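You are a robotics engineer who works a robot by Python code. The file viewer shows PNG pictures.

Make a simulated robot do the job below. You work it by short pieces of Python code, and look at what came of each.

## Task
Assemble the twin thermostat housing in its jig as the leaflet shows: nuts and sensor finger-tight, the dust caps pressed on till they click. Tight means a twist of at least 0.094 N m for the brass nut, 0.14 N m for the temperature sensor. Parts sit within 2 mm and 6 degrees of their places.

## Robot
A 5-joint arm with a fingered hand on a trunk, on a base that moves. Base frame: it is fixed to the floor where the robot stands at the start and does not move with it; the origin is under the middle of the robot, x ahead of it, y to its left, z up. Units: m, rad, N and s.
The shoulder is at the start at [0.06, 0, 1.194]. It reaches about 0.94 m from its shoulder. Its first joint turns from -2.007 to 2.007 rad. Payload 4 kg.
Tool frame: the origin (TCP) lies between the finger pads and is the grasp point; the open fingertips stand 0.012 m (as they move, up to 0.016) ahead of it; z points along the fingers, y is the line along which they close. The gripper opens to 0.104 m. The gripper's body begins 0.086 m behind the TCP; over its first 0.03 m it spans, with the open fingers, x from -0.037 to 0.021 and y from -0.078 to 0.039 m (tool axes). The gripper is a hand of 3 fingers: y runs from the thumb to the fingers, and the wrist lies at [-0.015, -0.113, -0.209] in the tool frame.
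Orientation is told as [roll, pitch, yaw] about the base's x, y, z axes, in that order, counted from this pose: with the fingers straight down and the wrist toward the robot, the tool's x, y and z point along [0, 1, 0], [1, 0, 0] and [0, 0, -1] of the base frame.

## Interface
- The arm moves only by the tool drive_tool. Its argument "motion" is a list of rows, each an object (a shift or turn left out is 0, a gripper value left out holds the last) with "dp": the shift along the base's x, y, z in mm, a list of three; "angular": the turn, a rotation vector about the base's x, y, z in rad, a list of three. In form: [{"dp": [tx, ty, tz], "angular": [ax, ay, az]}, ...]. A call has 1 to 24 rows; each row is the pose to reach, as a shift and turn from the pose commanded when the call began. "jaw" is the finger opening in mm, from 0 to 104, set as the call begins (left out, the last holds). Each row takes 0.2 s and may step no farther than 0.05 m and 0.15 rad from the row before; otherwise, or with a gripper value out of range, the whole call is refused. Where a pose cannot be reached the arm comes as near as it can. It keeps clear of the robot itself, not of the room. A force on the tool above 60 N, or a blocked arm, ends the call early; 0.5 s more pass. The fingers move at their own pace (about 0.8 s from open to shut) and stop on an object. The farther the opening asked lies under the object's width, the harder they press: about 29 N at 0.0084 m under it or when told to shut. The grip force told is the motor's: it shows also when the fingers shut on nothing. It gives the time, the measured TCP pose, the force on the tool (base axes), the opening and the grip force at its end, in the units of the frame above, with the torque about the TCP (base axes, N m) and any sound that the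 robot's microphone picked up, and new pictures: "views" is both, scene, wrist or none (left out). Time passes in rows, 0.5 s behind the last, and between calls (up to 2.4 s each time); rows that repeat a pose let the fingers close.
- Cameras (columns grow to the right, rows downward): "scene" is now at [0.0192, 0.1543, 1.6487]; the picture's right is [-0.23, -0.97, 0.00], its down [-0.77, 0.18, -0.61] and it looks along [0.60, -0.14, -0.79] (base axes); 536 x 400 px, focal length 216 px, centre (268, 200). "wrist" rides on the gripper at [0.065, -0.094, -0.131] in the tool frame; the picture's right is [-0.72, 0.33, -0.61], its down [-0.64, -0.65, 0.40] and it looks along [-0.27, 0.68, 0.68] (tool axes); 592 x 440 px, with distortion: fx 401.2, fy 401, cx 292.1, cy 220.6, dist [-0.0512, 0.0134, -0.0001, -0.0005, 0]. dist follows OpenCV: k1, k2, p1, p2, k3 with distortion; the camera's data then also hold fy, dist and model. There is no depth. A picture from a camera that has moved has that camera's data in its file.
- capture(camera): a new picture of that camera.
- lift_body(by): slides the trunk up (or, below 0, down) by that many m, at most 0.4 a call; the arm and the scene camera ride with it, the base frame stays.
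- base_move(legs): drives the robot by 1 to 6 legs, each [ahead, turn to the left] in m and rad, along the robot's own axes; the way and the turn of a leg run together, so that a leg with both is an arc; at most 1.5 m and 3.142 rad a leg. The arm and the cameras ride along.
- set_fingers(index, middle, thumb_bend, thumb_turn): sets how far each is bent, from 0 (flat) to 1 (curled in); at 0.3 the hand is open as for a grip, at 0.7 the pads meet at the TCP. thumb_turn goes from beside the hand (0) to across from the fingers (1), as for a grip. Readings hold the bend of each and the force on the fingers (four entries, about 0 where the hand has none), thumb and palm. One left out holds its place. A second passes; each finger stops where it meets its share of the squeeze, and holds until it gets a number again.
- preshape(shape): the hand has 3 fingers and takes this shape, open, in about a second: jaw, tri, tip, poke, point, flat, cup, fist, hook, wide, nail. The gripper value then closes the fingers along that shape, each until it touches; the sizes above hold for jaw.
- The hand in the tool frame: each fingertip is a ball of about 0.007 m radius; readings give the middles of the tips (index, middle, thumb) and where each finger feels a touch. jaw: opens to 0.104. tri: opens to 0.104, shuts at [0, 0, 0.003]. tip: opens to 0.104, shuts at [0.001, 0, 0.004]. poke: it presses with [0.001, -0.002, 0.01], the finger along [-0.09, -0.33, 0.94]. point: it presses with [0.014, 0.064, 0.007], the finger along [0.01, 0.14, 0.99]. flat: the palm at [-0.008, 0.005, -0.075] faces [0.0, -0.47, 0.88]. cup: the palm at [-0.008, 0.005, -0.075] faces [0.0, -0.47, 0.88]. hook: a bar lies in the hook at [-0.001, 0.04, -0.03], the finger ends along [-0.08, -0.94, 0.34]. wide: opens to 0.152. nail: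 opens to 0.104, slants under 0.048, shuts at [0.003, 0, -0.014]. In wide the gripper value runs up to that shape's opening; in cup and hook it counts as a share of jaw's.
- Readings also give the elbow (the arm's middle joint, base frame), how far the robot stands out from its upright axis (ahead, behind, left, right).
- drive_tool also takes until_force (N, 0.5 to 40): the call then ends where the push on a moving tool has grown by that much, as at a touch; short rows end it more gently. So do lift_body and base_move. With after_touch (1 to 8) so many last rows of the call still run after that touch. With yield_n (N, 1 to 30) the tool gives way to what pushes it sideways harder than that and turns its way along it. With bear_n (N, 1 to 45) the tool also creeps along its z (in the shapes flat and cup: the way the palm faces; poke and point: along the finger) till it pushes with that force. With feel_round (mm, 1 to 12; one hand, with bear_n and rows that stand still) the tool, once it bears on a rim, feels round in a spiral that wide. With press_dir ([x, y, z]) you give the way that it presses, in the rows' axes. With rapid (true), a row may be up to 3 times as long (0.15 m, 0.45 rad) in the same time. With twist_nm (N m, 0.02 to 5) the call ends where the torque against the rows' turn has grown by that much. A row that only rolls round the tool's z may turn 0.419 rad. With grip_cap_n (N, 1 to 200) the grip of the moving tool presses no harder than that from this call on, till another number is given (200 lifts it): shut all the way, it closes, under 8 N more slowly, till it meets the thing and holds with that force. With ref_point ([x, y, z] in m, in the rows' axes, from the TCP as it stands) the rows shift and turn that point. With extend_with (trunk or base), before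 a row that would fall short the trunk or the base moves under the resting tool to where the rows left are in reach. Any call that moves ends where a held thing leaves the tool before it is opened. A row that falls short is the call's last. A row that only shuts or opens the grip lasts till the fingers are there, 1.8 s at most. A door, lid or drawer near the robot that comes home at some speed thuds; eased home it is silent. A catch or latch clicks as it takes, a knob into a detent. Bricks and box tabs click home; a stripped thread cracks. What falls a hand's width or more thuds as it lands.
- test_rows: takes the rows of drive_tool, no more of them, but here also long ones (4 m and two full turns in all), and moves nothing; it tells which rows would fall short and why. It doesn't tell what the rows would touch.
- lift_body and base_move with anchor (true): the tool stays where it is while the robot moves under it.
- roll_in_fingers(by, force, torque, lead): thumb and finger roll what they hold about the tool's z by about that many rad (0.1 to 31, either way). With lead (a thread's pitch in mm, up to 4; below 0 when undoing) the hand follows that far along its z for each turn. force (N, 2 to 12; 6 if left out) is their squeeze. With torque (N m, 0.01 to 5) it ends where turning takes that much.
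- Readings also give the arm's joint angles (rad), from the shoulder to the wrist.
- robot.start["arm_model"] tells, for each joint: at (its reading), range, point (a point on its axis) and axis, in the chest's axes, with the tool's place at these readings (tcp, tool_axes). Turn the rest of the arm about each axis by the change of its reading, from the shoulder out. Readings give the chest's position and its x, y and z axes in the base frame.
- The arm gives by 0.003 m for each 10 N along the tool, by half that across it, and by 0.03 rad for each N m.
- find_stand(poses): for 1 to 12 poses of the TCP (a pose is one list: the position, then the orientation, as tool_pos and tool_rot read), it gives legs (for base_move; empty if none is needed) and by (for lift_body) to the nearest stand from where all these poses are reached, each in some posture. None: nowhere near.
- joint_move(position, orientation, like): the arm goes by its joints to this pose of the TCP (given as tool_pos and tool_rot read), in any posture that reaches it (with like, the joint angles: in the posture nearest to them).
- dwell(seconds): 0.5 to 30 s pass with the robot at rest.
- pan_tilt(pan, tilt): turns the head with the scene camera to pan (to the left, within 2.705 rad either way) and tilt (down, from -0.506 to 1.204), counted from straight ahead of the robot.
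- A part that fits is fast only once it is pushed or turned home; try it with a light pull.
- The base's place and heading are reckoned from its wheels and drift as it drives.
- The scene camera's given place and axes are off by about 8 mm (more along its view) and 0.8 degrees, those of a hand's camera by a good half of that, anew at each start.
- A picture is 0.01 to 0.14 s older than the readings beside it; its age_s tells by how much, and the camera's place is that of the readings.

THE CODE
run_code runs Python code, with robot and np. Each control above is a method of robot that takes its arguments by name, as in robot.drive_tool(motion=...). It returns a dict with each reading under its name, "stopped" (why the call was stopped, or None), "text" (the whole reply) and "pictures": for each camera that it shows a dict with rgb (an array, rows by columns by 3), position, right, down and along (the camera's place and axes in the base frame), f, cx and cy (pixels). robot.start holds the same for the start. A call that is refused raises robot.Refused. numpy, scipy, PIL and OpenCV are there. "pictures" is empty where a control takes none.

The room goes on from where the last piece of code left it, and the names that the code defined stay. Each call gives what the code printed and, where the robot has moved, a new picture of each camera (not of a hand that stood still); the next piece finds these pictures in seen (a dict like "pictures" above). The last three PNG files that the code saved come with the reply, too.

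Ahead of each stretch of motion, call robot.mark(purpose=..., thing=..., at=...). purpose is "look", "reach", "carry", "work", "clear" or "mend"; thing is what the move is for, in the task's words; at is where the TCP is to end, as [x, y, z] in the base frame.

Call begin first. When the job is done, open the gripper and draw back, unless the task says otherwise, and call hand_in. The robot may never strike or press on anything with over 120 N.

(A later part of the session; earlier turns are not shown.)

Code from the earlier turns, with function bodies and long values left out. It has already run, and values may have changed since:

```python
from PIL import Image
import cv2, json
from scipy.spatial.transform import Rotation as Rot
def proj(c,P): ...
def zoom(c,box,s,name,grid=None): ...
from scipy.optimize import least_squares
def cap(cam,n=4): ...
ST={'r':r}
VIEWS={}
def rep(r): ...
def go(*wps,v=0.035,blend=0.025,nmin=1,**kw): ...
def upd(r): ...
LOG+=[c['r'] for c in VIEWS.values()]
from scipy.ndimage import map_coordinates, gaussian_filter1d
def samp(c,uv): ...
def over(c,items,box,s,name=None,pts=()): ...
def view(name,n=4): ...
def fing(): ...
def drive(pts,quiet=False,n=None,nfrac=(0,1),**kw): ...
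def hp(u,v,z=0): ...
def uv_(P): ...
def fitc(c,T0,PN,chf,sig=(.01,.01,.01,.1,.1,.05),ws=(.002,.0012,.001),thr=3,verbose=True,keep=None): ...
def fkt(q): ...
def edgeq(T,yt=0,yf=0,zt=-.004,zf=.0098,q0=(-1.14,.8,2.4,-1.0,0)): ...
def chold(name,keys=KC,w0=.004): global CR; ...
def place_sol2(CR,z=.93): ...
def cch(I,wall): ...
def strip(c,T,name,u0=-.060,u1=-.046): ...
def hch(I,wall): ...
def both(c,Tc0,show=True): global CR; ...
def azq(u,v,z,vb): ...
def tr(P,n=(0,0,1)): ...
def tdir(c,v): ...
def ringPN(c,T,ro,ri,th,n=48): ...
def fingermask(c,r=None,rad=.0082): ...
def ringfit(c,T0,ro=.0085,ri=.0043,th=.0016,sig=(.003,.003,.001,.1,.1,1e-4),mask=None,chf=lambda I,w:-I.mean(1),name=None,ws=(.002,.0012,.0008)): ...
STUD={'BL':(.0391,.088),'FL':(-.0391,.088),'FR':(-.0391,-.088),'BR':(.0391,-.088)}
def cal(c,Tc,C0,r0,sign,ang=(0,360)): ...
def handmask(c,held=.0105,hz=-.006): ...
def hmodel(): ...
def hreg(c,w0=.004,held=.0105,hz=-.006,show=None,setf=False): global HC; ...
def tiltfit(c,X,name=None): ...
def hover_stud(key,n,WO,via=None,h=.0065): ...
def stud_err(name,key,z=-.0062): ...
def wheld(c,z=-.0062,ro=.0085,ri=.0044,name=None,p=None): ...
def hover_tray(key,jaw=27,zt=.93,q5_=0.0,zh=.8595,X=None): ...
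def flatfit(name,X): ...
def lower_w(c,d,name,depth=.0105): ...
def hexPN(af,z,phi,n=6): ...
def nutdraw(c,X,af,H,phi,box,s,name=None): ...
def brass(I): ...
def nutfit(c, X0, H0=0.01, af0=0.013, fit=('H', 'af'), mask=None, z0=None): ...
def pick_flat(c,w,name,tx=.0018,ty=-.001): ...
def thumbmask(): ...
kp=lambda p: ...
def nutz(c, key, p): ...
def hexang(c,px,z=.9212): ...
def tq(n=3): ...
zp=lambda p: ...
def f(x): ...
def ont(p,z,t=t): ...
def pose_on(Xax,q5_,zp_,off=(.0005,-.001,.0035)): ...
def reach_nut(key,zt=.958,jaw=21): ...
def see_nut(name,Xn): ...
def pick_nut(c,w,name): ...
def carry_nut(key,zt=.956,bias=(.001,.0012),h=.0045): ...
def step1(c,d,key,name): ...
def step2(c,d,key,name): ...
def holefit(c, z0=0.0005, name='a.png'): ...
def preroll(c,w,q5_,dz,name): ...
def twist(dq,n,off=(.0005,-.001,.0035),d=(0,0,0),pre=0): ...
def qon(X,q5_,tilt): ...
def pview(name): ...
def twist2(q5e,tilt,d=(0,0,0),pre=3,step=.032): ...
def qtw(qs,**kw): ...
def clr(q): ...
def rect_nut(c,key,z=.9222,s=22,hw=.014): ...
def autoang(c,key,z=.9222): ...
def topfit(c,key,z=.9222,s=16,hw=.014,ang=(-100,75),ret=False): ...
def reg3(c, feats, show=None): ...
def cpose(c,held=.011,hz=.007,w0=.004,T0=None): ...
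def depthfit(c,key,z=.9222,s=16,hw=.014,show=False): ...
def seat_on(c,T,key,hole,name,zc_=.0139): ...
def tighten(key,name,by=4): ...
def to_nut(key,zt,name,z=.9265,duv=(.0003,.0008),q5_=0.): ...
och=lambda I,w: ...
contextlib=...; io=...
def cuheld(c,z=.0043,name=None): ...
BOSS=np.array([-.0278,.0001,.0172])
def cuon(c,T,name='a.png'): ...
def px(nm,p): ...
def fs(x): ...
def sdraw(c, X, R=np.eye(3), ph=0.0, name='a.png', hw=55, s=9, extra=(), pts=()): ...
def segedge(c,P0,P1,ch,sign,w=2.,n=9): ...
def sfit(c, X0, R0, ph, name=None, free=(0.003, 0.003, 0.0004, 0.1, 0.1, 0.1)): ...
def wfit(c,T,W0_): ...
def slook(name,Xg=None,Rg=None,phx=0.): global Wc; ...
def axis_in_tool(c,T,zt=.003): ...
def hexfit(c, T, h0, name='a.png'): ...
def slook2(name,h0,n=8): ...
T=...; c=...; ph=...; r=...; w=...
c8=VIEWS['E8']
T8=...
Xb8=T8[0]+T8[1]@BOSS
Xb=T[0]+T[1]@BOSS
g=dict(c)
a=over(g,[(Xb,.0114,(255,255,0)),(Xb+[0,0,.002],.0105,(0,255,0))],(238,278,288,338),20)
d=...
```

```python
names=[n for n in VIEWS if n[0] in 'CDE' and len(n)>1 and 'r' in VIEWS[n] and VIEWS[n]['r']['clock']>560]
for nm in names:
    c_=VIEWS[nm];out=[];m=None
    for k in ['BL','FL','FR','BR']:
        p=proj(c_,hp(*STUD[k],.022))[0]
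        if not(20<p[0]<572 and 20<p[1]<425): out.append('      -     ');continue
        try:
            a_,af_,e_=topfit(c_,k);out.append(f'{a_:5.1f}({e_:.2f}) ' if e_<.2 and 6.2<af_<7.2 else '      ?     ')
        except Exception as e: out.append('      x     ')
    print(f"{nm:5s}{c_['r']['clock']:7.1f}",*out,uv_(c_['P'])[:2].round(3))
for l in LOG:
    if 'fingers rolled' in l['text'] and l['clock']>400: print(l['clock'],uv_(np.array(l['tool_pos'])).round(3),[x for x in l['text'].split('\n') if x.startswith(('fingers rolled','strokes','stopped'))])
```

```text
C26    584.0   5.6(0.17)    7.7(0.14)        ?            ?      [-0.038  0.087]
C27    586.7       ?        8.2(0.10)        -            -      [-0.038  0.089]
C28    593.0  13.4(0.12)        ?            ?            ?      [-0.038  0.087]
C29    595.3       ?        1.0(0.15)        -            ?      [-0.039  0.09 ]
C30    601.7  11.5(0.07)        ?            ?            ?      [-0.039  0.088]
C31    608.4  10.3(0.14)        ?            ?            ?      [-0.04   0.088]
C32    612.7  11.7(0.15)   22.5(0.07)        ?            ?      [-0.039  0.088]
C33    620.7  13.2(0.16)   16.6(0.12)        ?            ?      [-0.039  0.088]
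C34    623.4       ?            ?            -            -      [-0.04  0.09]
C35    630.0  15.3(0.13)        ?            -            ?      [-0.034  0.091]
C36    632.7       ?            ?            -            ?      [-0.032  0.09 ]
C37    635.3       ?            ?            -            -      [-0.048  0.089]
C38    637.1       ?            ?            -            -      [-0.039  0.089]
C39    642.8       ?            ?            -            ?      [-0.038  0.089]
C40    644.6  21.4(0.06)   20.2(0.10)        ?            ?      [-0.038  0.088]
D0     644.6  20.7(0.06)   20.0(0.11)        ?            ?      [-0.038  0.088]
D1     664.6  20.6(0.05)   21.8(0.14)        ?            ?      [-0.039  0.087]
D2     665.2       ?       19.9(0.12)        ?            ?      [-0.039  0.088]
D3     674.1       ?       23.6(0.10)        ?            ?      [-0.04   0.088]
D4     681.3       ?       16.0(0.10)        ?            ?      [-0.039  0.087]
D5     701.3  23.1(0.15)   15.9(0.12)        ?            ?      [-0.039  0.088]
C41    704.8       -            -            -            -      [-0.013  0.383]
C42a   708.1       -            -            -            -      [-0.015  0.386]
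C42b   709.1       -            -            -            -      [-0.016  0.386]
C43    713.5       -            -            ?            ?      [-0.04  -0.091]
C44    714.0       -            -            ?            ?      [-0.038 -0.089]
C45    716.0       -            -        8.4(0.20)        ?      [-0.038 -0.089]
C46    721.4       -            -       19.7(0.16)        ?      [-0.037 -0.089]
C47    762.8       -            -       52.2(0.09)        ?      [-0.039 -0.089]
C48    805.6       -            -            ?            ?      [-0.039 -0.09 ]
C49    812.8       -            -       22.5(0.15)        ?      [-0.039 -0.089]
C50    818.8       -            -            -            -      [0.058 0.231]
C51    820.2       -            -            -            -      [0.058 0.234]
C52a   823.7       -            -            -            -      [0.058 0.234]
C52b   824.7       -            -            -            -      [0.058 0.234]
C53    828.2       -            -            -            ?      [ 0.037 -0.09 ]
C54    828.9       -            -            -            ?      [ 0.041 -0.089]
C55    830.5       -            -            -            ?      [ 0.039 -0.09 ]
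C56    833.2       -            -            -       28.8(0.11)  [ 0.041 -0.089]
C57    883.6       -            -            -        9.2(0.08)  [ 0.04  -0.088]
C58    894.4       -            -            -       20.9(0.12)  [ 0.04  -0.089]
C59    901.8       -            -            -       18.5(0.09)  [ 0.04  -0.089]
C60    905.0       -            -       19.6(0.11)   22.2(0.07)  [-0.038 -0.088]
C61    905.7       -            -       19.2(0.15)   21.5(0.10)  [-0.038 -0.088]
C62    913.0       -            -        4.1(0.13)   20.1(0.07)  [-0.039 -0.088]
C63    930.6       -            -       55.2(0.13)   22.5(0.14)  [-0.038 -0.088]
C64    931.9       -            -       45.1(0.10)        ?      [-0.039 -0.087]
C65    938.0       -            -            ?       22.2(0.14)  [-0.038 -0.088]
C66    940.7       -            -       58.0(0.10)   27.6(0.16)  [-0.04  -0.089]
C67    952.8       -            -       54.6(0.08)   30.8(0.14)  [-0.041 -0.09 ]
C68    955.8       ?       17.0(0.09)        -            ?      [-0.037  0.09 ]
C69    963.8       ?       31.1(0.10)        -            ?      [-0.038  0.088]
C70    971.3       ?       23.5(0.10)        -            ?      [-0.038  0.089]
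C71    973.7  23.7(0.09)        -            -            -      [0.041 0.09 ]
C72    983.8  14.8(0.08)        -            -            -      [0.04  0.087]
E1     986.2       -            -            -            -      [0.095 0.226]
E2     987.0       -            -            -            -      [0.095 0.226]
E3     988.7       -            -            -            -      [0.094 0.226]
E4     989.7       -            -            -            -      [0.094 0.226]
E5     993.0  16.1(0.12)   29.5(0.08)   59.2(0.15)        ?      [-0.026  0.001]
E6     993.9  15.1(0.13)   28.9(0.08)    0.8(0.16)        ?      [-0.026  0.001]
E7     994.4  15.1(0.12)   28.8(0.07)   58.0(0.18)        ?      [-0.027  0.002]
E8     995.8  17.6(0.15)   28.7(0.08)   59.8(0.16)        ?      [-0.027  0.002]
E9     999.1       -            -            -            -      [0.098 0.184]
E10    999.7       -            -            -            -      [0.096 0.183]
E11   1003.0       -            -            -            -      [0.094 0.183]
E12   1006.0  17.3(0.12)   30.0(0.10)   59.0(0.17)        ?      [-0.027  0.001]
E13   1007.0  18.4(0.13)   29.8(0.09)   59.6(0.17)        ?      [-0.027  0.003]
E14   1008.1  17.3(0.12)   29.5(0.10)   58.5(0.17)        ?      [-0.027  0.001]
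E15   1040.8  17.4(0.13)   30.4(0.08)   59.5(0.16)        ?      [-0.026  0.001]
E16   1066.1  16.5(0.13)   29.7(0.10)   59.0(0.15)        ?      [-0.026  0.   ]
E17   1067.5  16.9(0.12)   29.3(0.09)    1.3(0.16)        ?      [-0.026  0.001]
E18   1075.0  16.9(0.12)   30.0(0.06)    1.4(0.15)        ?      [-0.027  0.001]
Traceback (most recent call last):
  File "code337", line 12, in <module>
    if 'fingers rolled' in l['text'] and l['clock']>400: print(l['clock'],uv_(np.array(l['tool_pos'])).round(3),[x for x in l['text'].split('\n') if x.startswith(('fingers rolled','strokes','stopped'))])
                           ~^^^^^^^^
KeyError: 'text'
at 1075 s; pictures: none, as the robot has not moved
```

```python
for l in LOG:
    if 'fingers rolled' in l: print(l['clock'],uv_(np.array(l['tool_pos'])).round(3),l['fingers rolled'],l.get('strokes'),(l.get('stopped') or '')[-40:])
```

```text
410.4 [0.04  0.089 0.925] 12.636 16 
451.3 [0.041 0.088 0.922] 13.107 17 the wrist has no room to roll
475.5 [0.039 0.09  0.921] 1.292 2 the wrist has no room to roll
492.1 [0.04  0.09  0.922] 1.047 2 the wrist has no room to roll
584.0 [-0.038  0.088  0.922] 22.218 27 the wrist has no room to roll
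620.7 [-0.04   0.088  0.923] 0.855 2 , or the strokes slip, at about 0.20 N m
674.1 [-0.039  0.089  0.922] -0.192 2 , or the strokes slip, at about 0.02 N m
681.3 [-0.039  0.088  0.922] 0.785 2 , or the strokes slip, at about 0.20 N m
762.8 [-0.038 -0.088  0.924] 16.092 17 
786.5 [-0.039 -0.089  0.923] 5.637 8 
805.6 [-0.039 -0.089  0.923] 5.986 8 , or the strokes slip, at about 0.07 N m
812.8 [-0.039 -0.089  0.923] 1.134 2 , or the strokes slip, at about 0.06 N m
883.6 [ 0.04  -0.088  0.923] 19.984 24 
894.4 [ 0.04  -0.089  0.922] 2.95 4 , or the strokes slip, at about 0.28 N m
901.8 [ 0.04  -0.089  0.922] 2.95 2 , or the strokes slip, at about 0.18 N m
913.0 [-0.039 -0.087  0.925] 1.222 2 , or the strokes slip, at about 0.10 N m
930.6 [-0.039 -0.087  0.923] 4.102 7 
952.8 [-0.041 -0.088  0.922] 0.559 2 , or the strokes slip, at about 0.24 N m
963.8 [-0.039  0.088  0.924] 0.855 2 , or the strokes slip, at about 0.06 N m
971.3 [-0.038  0.089  0.922] 1.187 2 , or the strokes slip, at about 0.23 N m
983.8 [0.039 0.088 0.922] 2.426 3 , or the strokes slip, at about 0.18 N m
1040.8 [-0.026  0.002  0.954] 11.956 16 
1066.1 [-0.027  0.001  0.952] 8.203 11 , or the strokes slip, at about 0.10 N m
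1075.0 [-0.027  0.002  0.938] 0.803 2 , or the strokes slip, at about 0.30 N m
at 1075 s; pictures: none, as the robot has not moved
```

```python
KEY='BR';THING='brass nut'
qb=qon(hp(STUD['BR'][0]+.0003,STUD['BR'][1]+.0008,.9265-.903),0.,0);Pv,Rv=fkt(qb);n=Rv.T@[0,0,-1.]
robot.mark(purpose='reach',thing='brass nut',at=Pv.tolist())
r=go(np.r_[ST['cmd'][:2],.982],np.r_[Pv[:2],.975],Pv,v=.028,blend=.015,n=n,nfrac=(.3,.75),jaw=25);fing()
c=view('E19');T,E=cpose(c,held=.009,hz=.004);holefit(c);print(topfit(c,'BR'),np.degrees(r['tool_rot'][2]))
```

```text
t 1077.3 P [0.7393, -0.1774, 0.9242] rot [0.002, 0.0, 0.003] F [-0.1, -0.1, 0.7] T [-0.02, -0.01, 0.02] gap 0.0249 g 0.0 joints allow a turn about the tool's z of: [0.0, 0.0]
   fused [ 0.7401 -0.1775  0.9253] err [-0.5 -1.1 -1.2]
tips [[-0.0001, 0.0197, 0.0038], [-0.0071, -0.004, -0.0473], [0.0005, -0.02, 0.0033]] ff [0.0, 0.0, 0.0, 0.0, 0.0, 0.1] {}
fitc [ 0.41  0.75 -0.02] [-0.18 -0.52 -0.5 ] 119 med px 0.139
{'BL': array([0.0405, 0.0883, 0.9094]), 'FL': array([-0.0377,  0.0889,  0.9088]), 'FR': array([-0.0393, -0.087 ,  0.9098]), 'BR': array([ 0.0389, -0.0877,  0.9104])}
(np.float64(31.7), np.float64(6.5), np.float64(0.096)) 0.17188733853924698
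at 1077 s; pictures: scene, wrist, a.png
```

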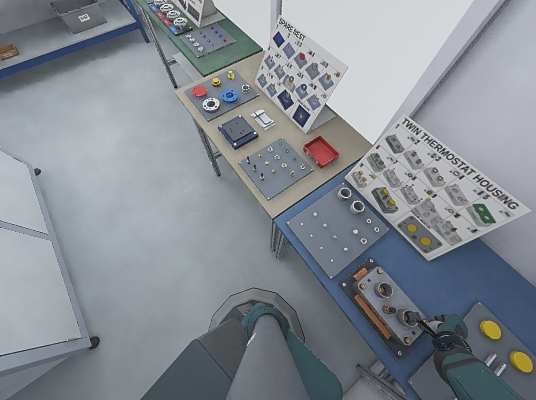

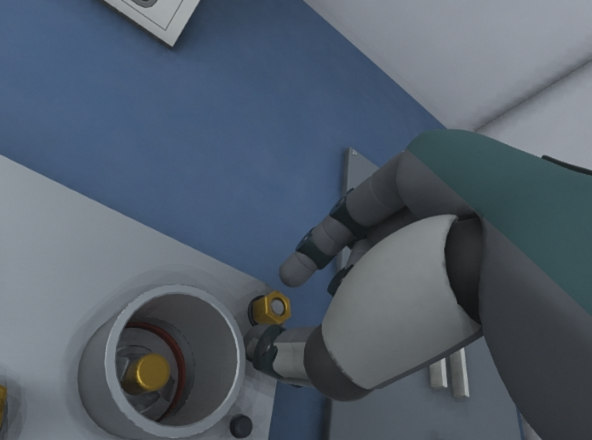

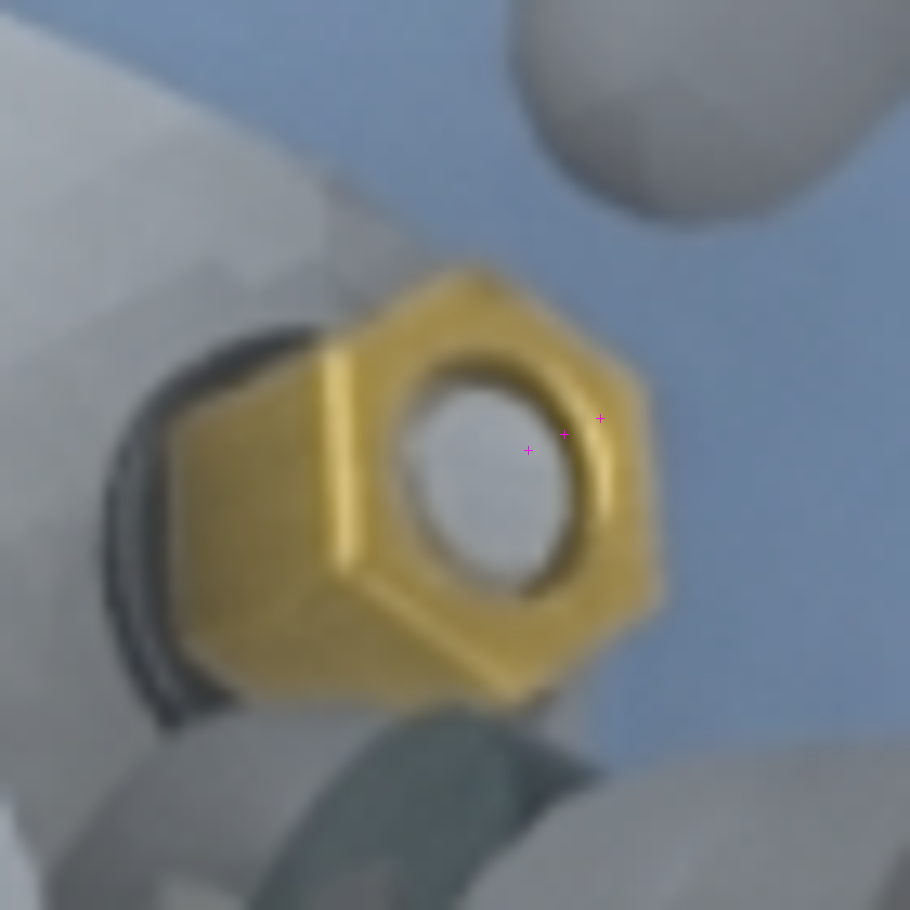

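```python
c=seat_on(c,T,'BR',(497,478),'E20')
c=tighten('BR','E21',by=3)
```

```text
nut in tool [ 0.0004 -0.0016  0.0035] sink 0.0013
t 1077.8 P [0.7409, -0.1763, 0.9229] rot [0.002, -0.002, 0.003] F [0.1, 0.7, 0.3] T [0.01, 0.01, 0.0] gap 0.0249 g 0.0 joints allow a turn about the tool's z of: [0.0, 0.0]
tips [[-0.0001, 0.0197, 0.0038], [-0.0071, -0.004, -0.0473], [0.0005, -0.02, 0.0033]] ff [0.1, 0.0, 0.0, 0.0, 0.0, 0.0] {}
(np.float64(33.5), np.float64(6.55), np.float64(0.088)) ('stud below top 0.28 mm', 'ang 33.2')
t 1085.1 P [0.7394, -0.1765, 0.9239] rot [0.002, 0.0, 0.003] F [0.2, 0.0, -0.2] T [-0.02, 0.02, 0.0] gap 0.0149 g 0.2 mean force: [0.23, -0.06, 0.24] fingers rolled: 0.995 strokes: 2 stopped: it turns too hard, or the strokes slip, at about 0.13 N m
tips [[-0.0006, 0.0138, 0.0035], [-0.0075, -0.0035, -0.0509], [0.0007, -0.0164, 0.0028]] ff [0.1, 0.0, 0.1, 0.1, 0.0, 0.0] {}
(np.float64(11.4), np.float64(6.84), np.float64(0.099)) ('stud below top 0.04 mm', 'ang 12.0')
at 1085 s; pictures: scene, wrist, b.png, a.png
```

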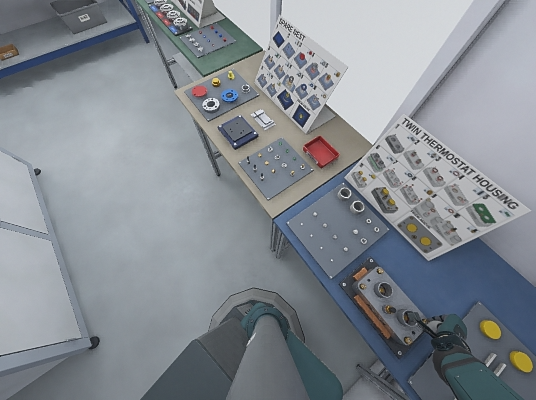

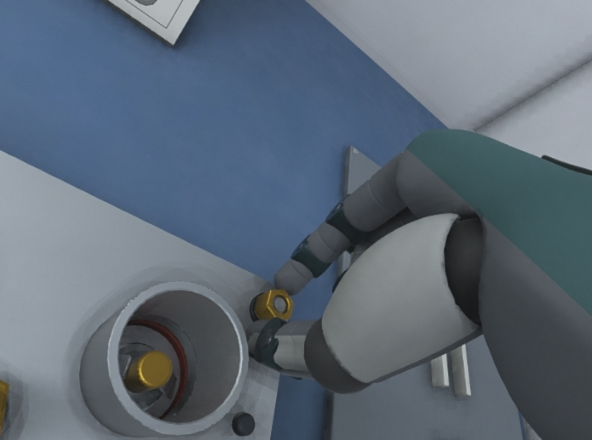

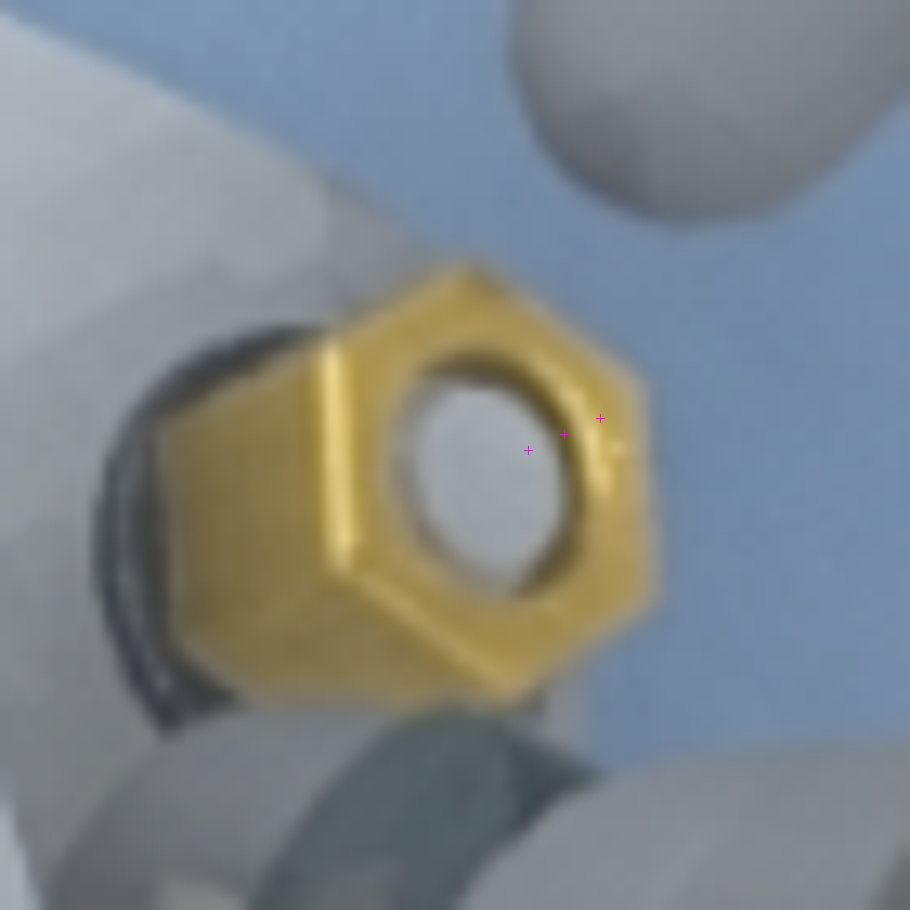

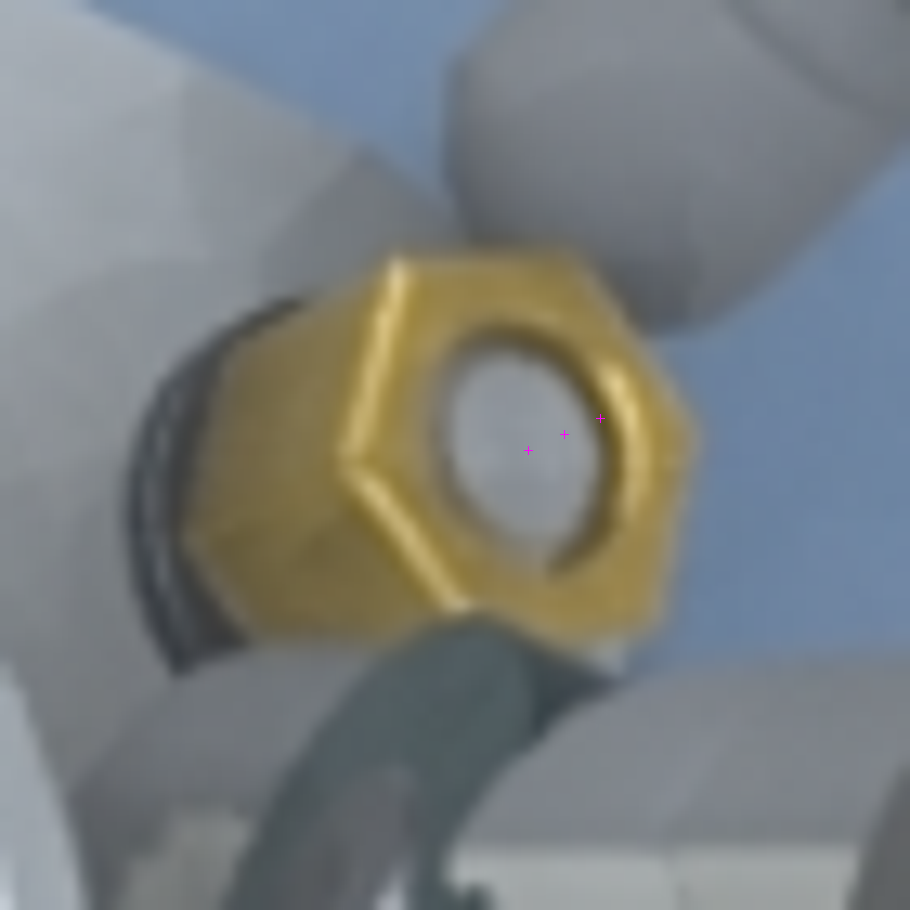

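```python
c=tighten('BR','E22',by=3)
```

```text
t 1092.0 P [0.7394, -0.1761, 0.9239] rot [0.002, -0.002, 0.003] F [0.0, -0.4, 0.3] T [-0.02, 0.01, 0.01] gap 0.0191 g 0.0 mean force: [-0.29, -0.2, 0.07] fingers rolled: 1.1 strokes: 2 stopped: it turns too hard, or the strokes slip, at about 0.14 N m
tips [[-0.0001, 0.0148, 0.0041], [-0.0088, -0.0031, -0.0472], [0.0014, -0.0176, 0.0031]] ff [0.0, 0.0, 0.0, 0.1, 0.0, 0.1] {}
(np.float64(11.5), np.float64(6.86), np.float64(0.089)) ('stud below top 0.16 mm', 'ang 11.8')
at 1092 s; pictures: scene, wrist, a.png
```

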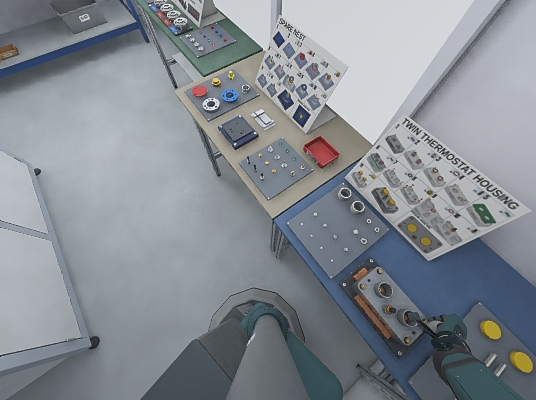

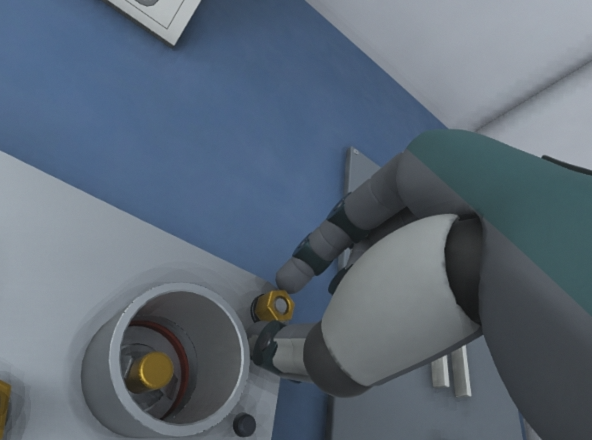

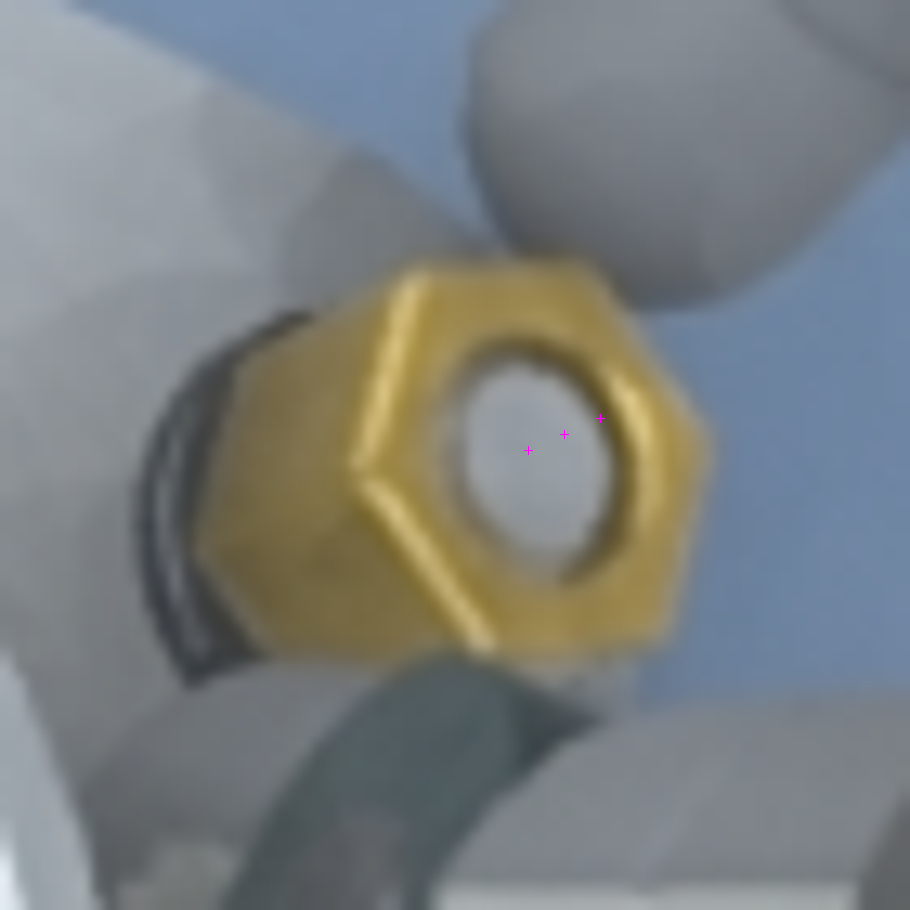

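```python
def rectn(c,key,z=.9222,s=14,hw=.013):
    C=hp(*STUD[key],0);n=int(2*hw*1000*s);gx=np.linspace(-hw,hw,n);GX,GY=np.meshgrid(gx,gx)
    P=np.stack([C[0]-GY,C[1]-GX,np.full_like(GX,z)],-1);uv=proj(c,P.reshape(-1,3)).reshape(n,n,2).astype(np.float32)
    I=cv2.remap(c['rgb'].astype(np.float32),uv[...,0],uv[...,1],cv2.INTER_CUBIC);return np.clip(255*np.clip(I/190,0,1)**.75,0,255).astype(np.uint8).copy()
def topfit2(c,key):
    d=hp(*STUD[key],.022)-c['position'];az=np.degrees(np.arctan2(d[1],d[0]));return topfit(c,key,ang=(az-80,az+80))
rows=[]
for key,nms in(('FL',['C68','C69','C70','E5','E18']),('FR',['C62','C63','C67','E12','E18']),('BL',['D5','C71','C72','E5','E18'])):
    row=[]
    for nm in nms:
        a=rectn(VIEWS[nm],key);f=topfit2(VIEWS[nm],key);cv2.putText(a,f'{key} {nm} {f[0]} {f[1]} {f[2]}',(5,18),0,.55,(255,255,255),1);row.append(a)
    rows.append(np.hstack(row))
Image.fromarray(np.vstack(rows)).save('a.png')
```

```text
at 1092 s; pictures: a.png
```

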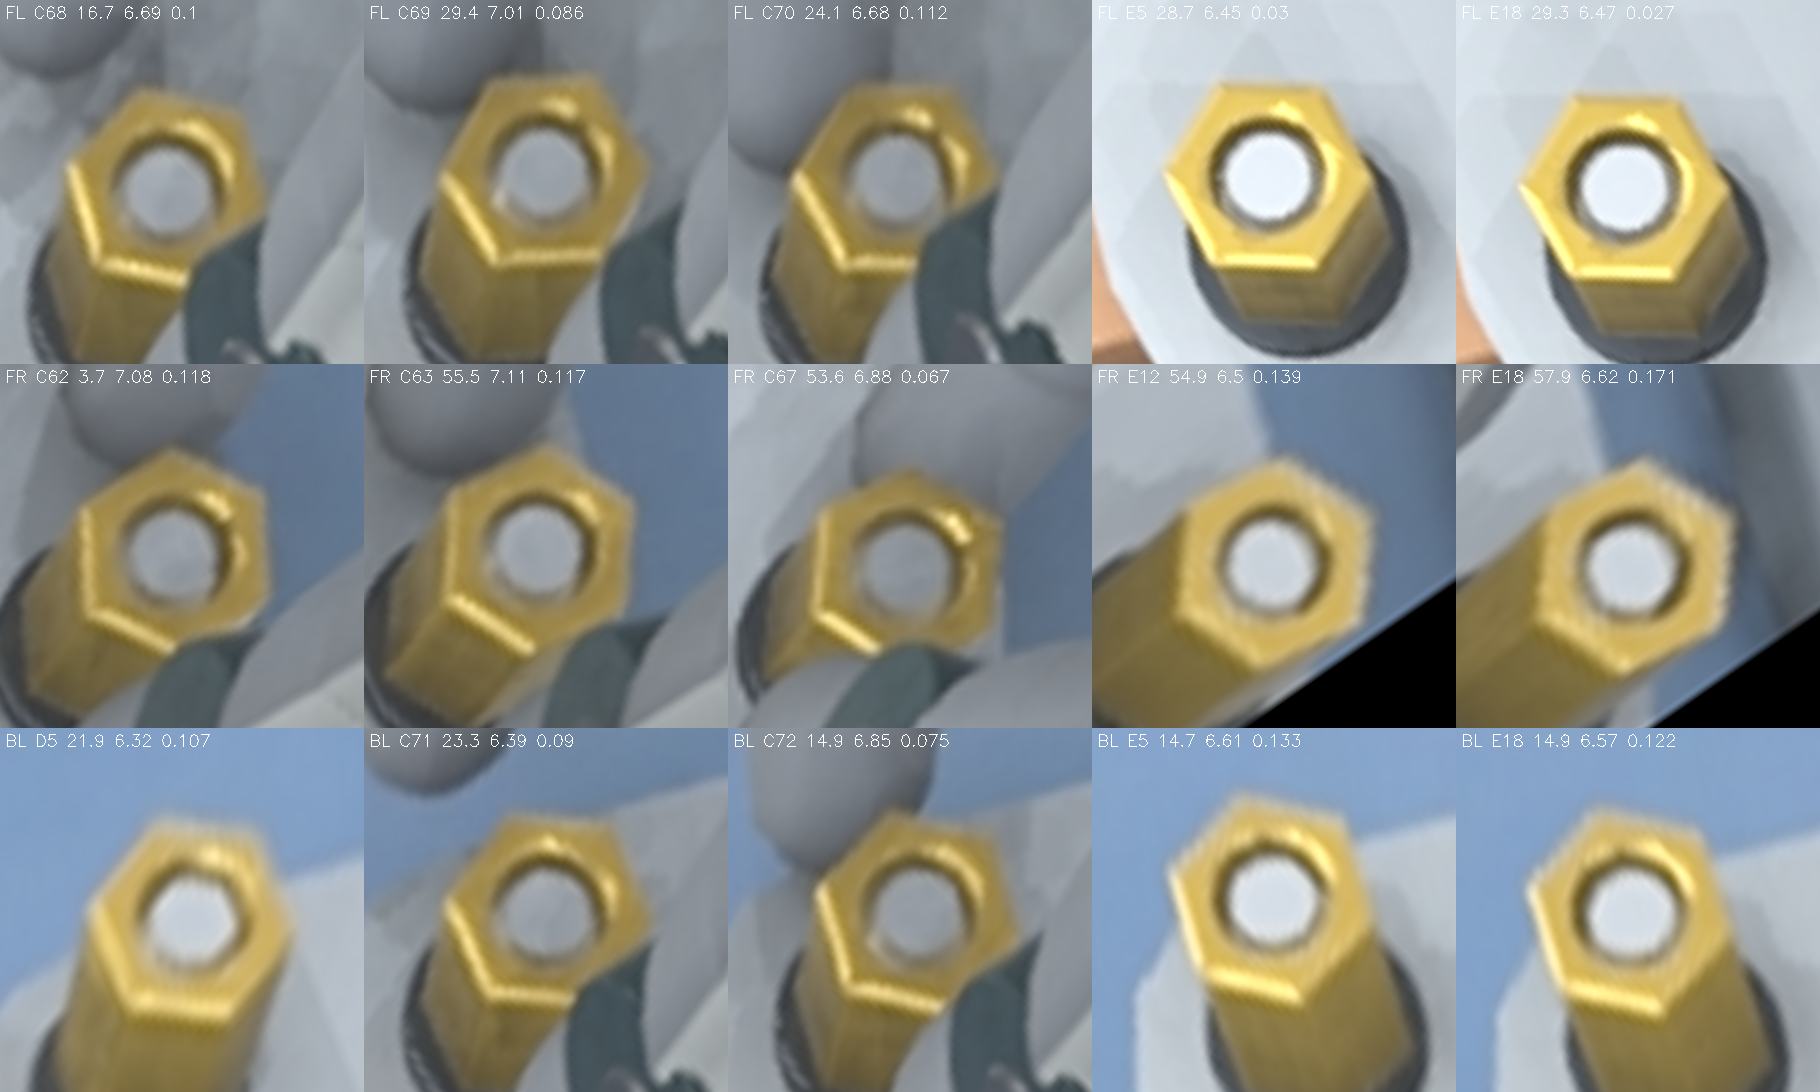

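```python
ims=[]
for nm,uv in [('Z3',(.21,-.245)),('X1',(.21,-.245)),('X1',(.208,-.345)),('X12',(.208,-.345)),('Z17',(.208,-.345)),('C66',(.21,-.245))]:
    c_=VIEWS[nm];X=hp(*uv,-.025);u,v=proj(c_,X)[0];hw=75 if nm=='Z3' else 50;x0=int(np.clip(u-hw,0,592-2*hw));y0=int(np.clip(v-hw,0,440-2*hw))
    ims.append(over(c_,[(X,.024)],(x0,y0,x0+2*hw,y0+2*hw),600/(2*hw)))
Image.fromarray(np.vstack([np.hstack(ims[:3]),np.hstack(ims[3:])])).save('a.png')
Image.fromarray(VIEWS['X1']['rgb'].astype(np.uint8)).resize((1184,880),Image.BICUBIC).save('b.png')
s_=cap('scene',6);zoom(s_,(336,240,536,400),6,'c.png')
```

```text
at 1092 s; pictures: a.png, b.png, c.png
```

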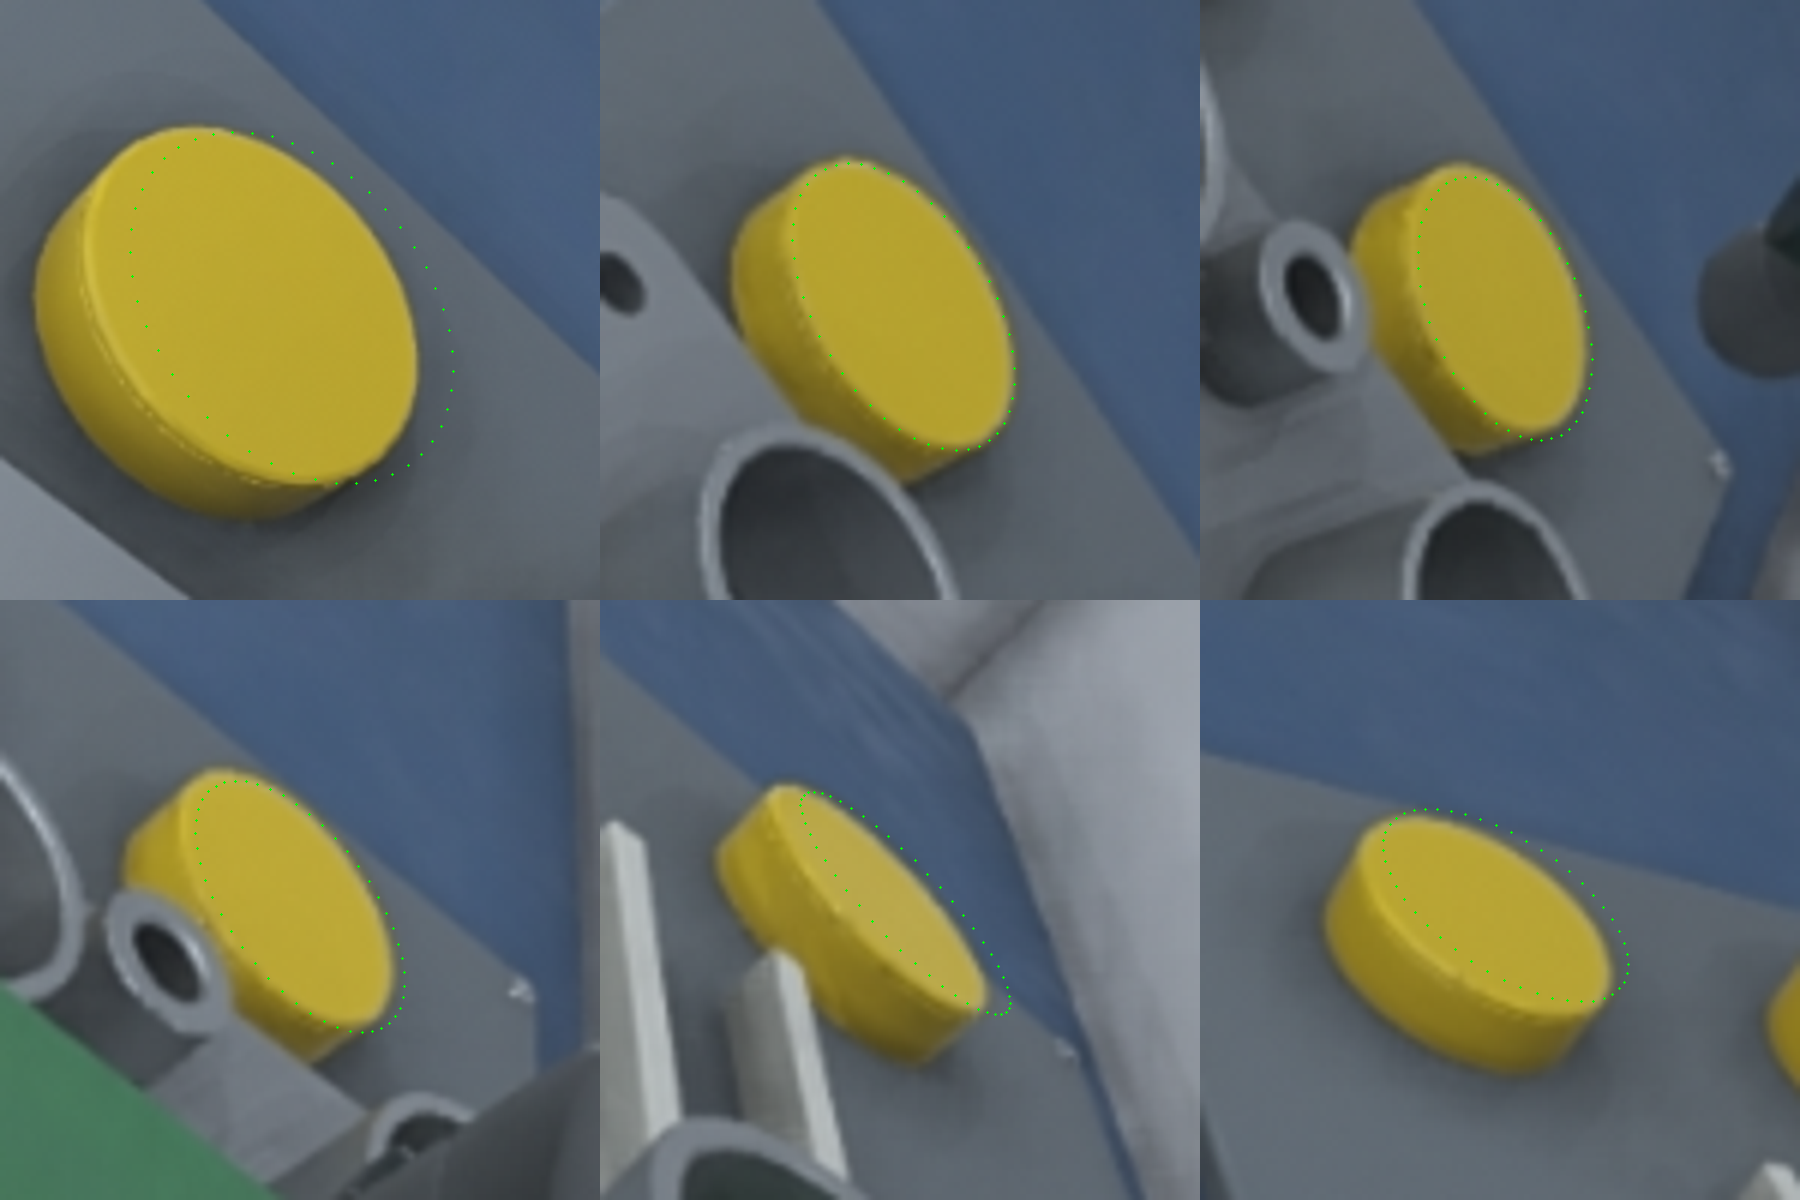

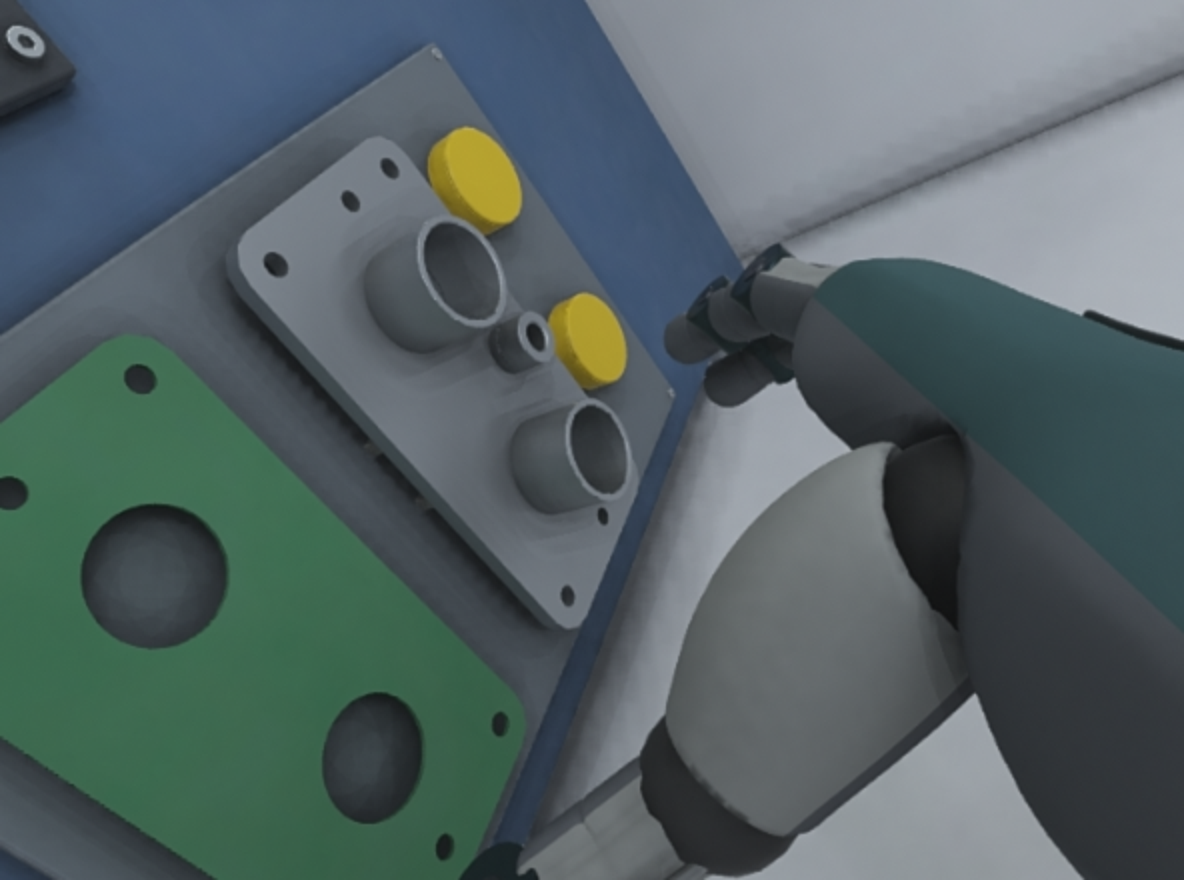

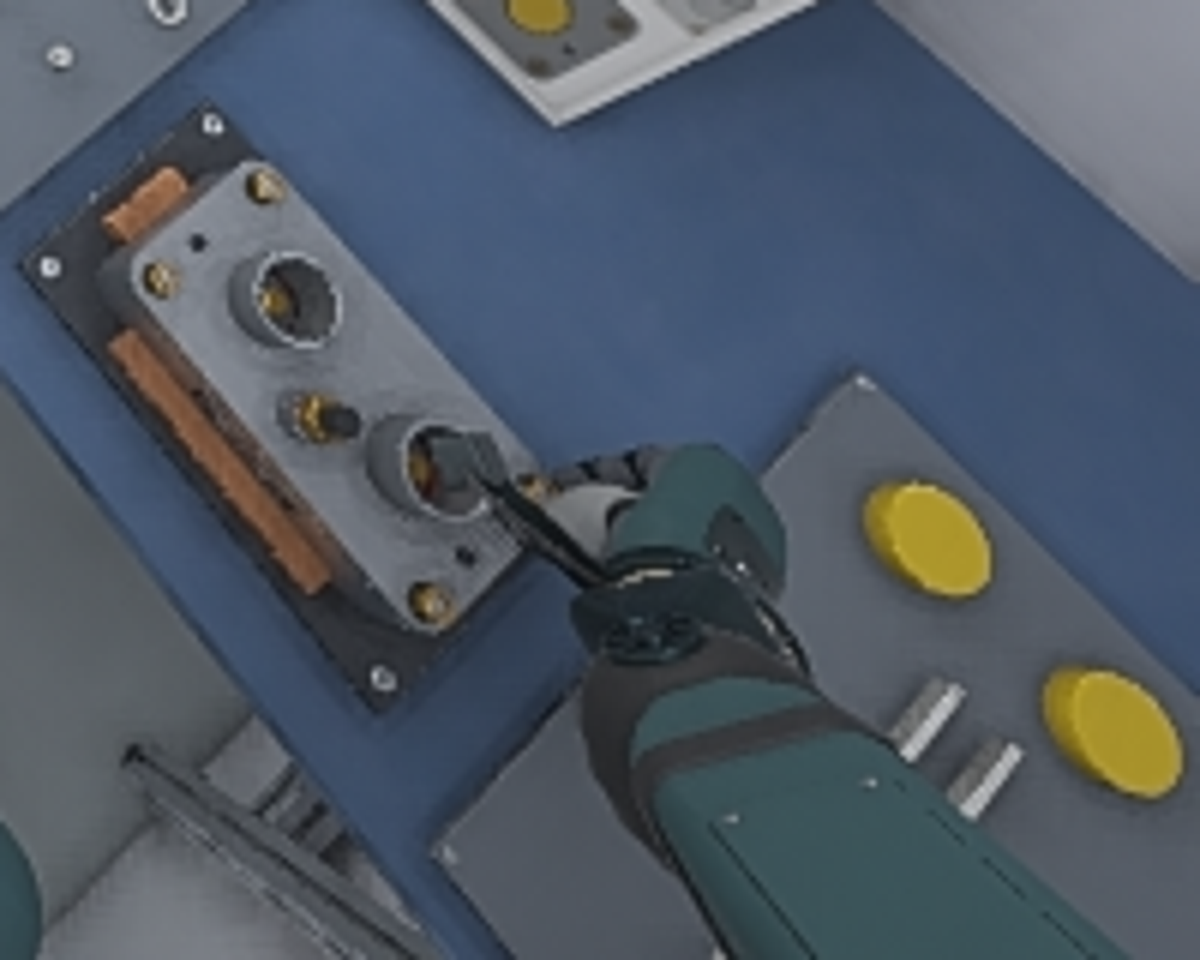

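```python
def yel(I): return ((I[...,0]+I[...,1])/2-I[...,2])
def capsil(c,X,R,r,H,n=120):
    # silhouette points of a cylinder (X = centre of its top), with outward image normals
    o=R.T@(c['position']-X);th=np.linspace(0,2*np.pi,n,endpoint=False);N=np.c_[np.cos(th),np.sin(th),0*th];P=N*r
    near=((o-P)*N).sum(1)>0;P[:,2]=np.where(near,-H,0);return P,N,near
def capfit(c,X0,r=.0245,H=.014,R0=np.eye(3),sig=(.01,.01,1e-5,1e-4,1e-4,1e-5,1e-5),mask=None,ws=(8,4,2.5),name=None,z0=None,verbose=True):
    x=np.zeros(7);sig=np.array(sig)
    def mk(x): return X0+x[:3]+([0,0,x[6]] if z0 is not None else 0),Rot.from_rotvec([x[3],x[4],0]).as_matrix()@R0,r+x[5],H+x[6]
    for w in ws:
        X,R,r_,H_=mk(x);P,N,near=capsil(c,X,R,r_,H_);uv=proj(c,X+P@R.T);tn=proj(c,X+(P+np.cross([0,0,1.],N)*1e-4)@R.T)-uv;tn/=np.linalg.norm(tn,axis=1)[:,None];nn=np.c_[tn[:,1],-tn[:,0]]
        nn*=np.sign(((proj(c,X+(P+N*1e-4)@R.T)-uv)*nn).sum(1))[:,None];s=np.linspace(-w,w,41);idx=[];E=[]
        for i in range(len(P)):
            q=uv[i]+s[:,None]*nn[i]
            if q.min()<1 or q[:,0].max()>590 or q[:,1].max()>438: continue
            y=yel(samp(c,q[None])[0]);g=-gaussian_filter1d(y,max(1,.5/(s[1]-s[0])),order=1,mode='nearest');j=g.argmax()
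            if 1<j<39 and y[:j].max()-y[j:].min()>25:
                d=.5*(g[j-1]-g[j+1])/(g[j-1]-2*g[j]+g[j+1]);e=q[j]+d*(q[1]-q[0])
                if mask is None or not mask[int(round(e[1])),int(round(e[0]))]: idx.append(i);E.append(e)
        E=np.array(E)
        def f(x):
            X,R,r_,H_=mk(x);Q=N[idx]*r_;Q[:,2]=np.where(near[idx],-H_,0);o=((proj(c,X+Q@R.T)-E)*nn[idx]).sum(1)/.25
            return np.r_[o/(1+(o/2)**2)**.38,x/sig]
        sres=least_squares(f,x,x_scale=[.001]*3+[.02]*2+[.001]*2);x=sres.x
    X,R,r_,H_=mk(x)
    if verbose: print('cap top',uv_(X),'r',round(r_,4),'H',round(H_,4),'axis',R[:,2].round(3),len(E),'med',(np.median(np.abs(sres.fun[:-7]))*.25).round(2))
    if name:
        u,v=proj(c,X-[0,0,H/2])[0];hw=int(.036*401/((X-c['position'])@c['along']));x0=int(np.clip(u-hw,0,592-2*hw));y0=int(np.clip(v-hw,0,440-2*hw));s_=1000/(2*hw)
        a=over(c,[],(x0,y0,x0+2*hw,y0+2*hw),s_,pts=E)
        for z in(0,-H_):
            for p in (proj(c,X+(N*r_+[0,0,z])@R.T)-[x0,y0]+.5)*s_: cv2.circle(a,(int(p[0]),int(p[1])),1,(0,255,255),-1)
        Image.fromarray(a).save(name)
    return X,R,r_,H_
for nm in ['Z2','Z3','Z5','C66','C67','C49','C45','W1','X12']:
    print(nm,end=' ')
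    X,R,r_,H_=capfit(VIEWS[nm],hp(.208,-.243,-.028),sig=(.01,.01,1e-5,1e-4,1e-4,.003,.003),z0=.858,name='a.png' if nm=='Z3' else None)
for nm in ['C66','C67','C49','C45','B12','W1','X12','Z17']:
    print(nm,end=' ')
    X,R,r_,H_=capfit(VIEWS[nm],hp(.206,-.343,-.028),sig=(.01,.01,1e-5,1e-4,1e-4,.003,.003),z0=.858,name='b.png' if nm=='C66' else None)
```

```text
Z2 cap top [ 0.21   -0.2415  0.8713] r 0.0243 H 0.0133 axis [-0. -0.  1.] 120 med 0.04
Z3 cap top [ 0.2093 -0.2414  0.8712] r 0.0243 H 0.0132 axis [-0. -0.  1.] 120 med 0.07
Z5 cap top [ 0.2092 -0.2417  0.8712] r 0.0243 H 0.0132 axis [-0.  0.  1.] 102 med 0.07
C66 cap top [ 0.2111 -0.2432  0.8719] r 0.0241 H 0.0139 axis [-0. -0.  1.] 120 med 0.06
C67 cap top [ 0.2105 -0.2429  0.8718] r 0.0241 H 0.0138 axis [-0.  0.  1.] 120 med 0.06
C49 cap top [ 0.2112 -0.2438  0.8719] r 0.0241 H 0.0139 axis [-0. -0.  1.] 120 med 0.05
C45 cap top [ 0.2073 -0.2399  0.8717] r 0.0237 H 0.0137 axis [-0.  0.  1.] 120 med 0.07
W1 cap top [ 0.2187 -0.227   0.8753] r 0.0214 H 0.0173 axis [-0.  0.  1.] 107 med 0.11
X12 cap top [ 0.2154 -0.2449  0.8716] r 0.0244 H 0.0136 axis [-0.  0.  1.] 97 med 0.1
C66 cap top [ 0.2089 -0.3429  0.872 ] r 0.0239 H 0.014 axis [-0. -0.  1.] 120 med 0.05
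C67 cap top [ 0.2086 -0.3424  0.8721] r 0.0238 H 0.0141 axis [-0. -0.  1.] 120 med 0.05
C49 cap top [ 0.2094 -0.3435  0.8719] r 0.0239 H 0.0139 axis [-0. -0.  1.] 120 med 0.05
C45 cap top [ 0.2053 -0.3382  0.8718] r 0.0235 H 0.0138 axis [0. 0. 1.] 120 med 0.11
B12 cap top [ 0.2091 -0.3417  0.872 ] r 0.0239 H 0.014 axis [-0. -0.  1.] 120 med 0.05
W1 cap top [ 0.219  -0.3244  0.8768] r 0.0195 H 0.0188 axis [-0.  0.  1.] 97 med 0.09
X12 cap top [ 0.2187 -0.3478  0.8685] r 0.0246 H 0.0105 axis [-0.  0.  1.] 110 med 0.12
Z17 cap top [ 0.2119 -0.3427  0.8721] r 0.0241 H 0.0141 axis [-0.  0.  1.] 120 med 0.07
at 1092 s; pictures: a.png, b.png
```

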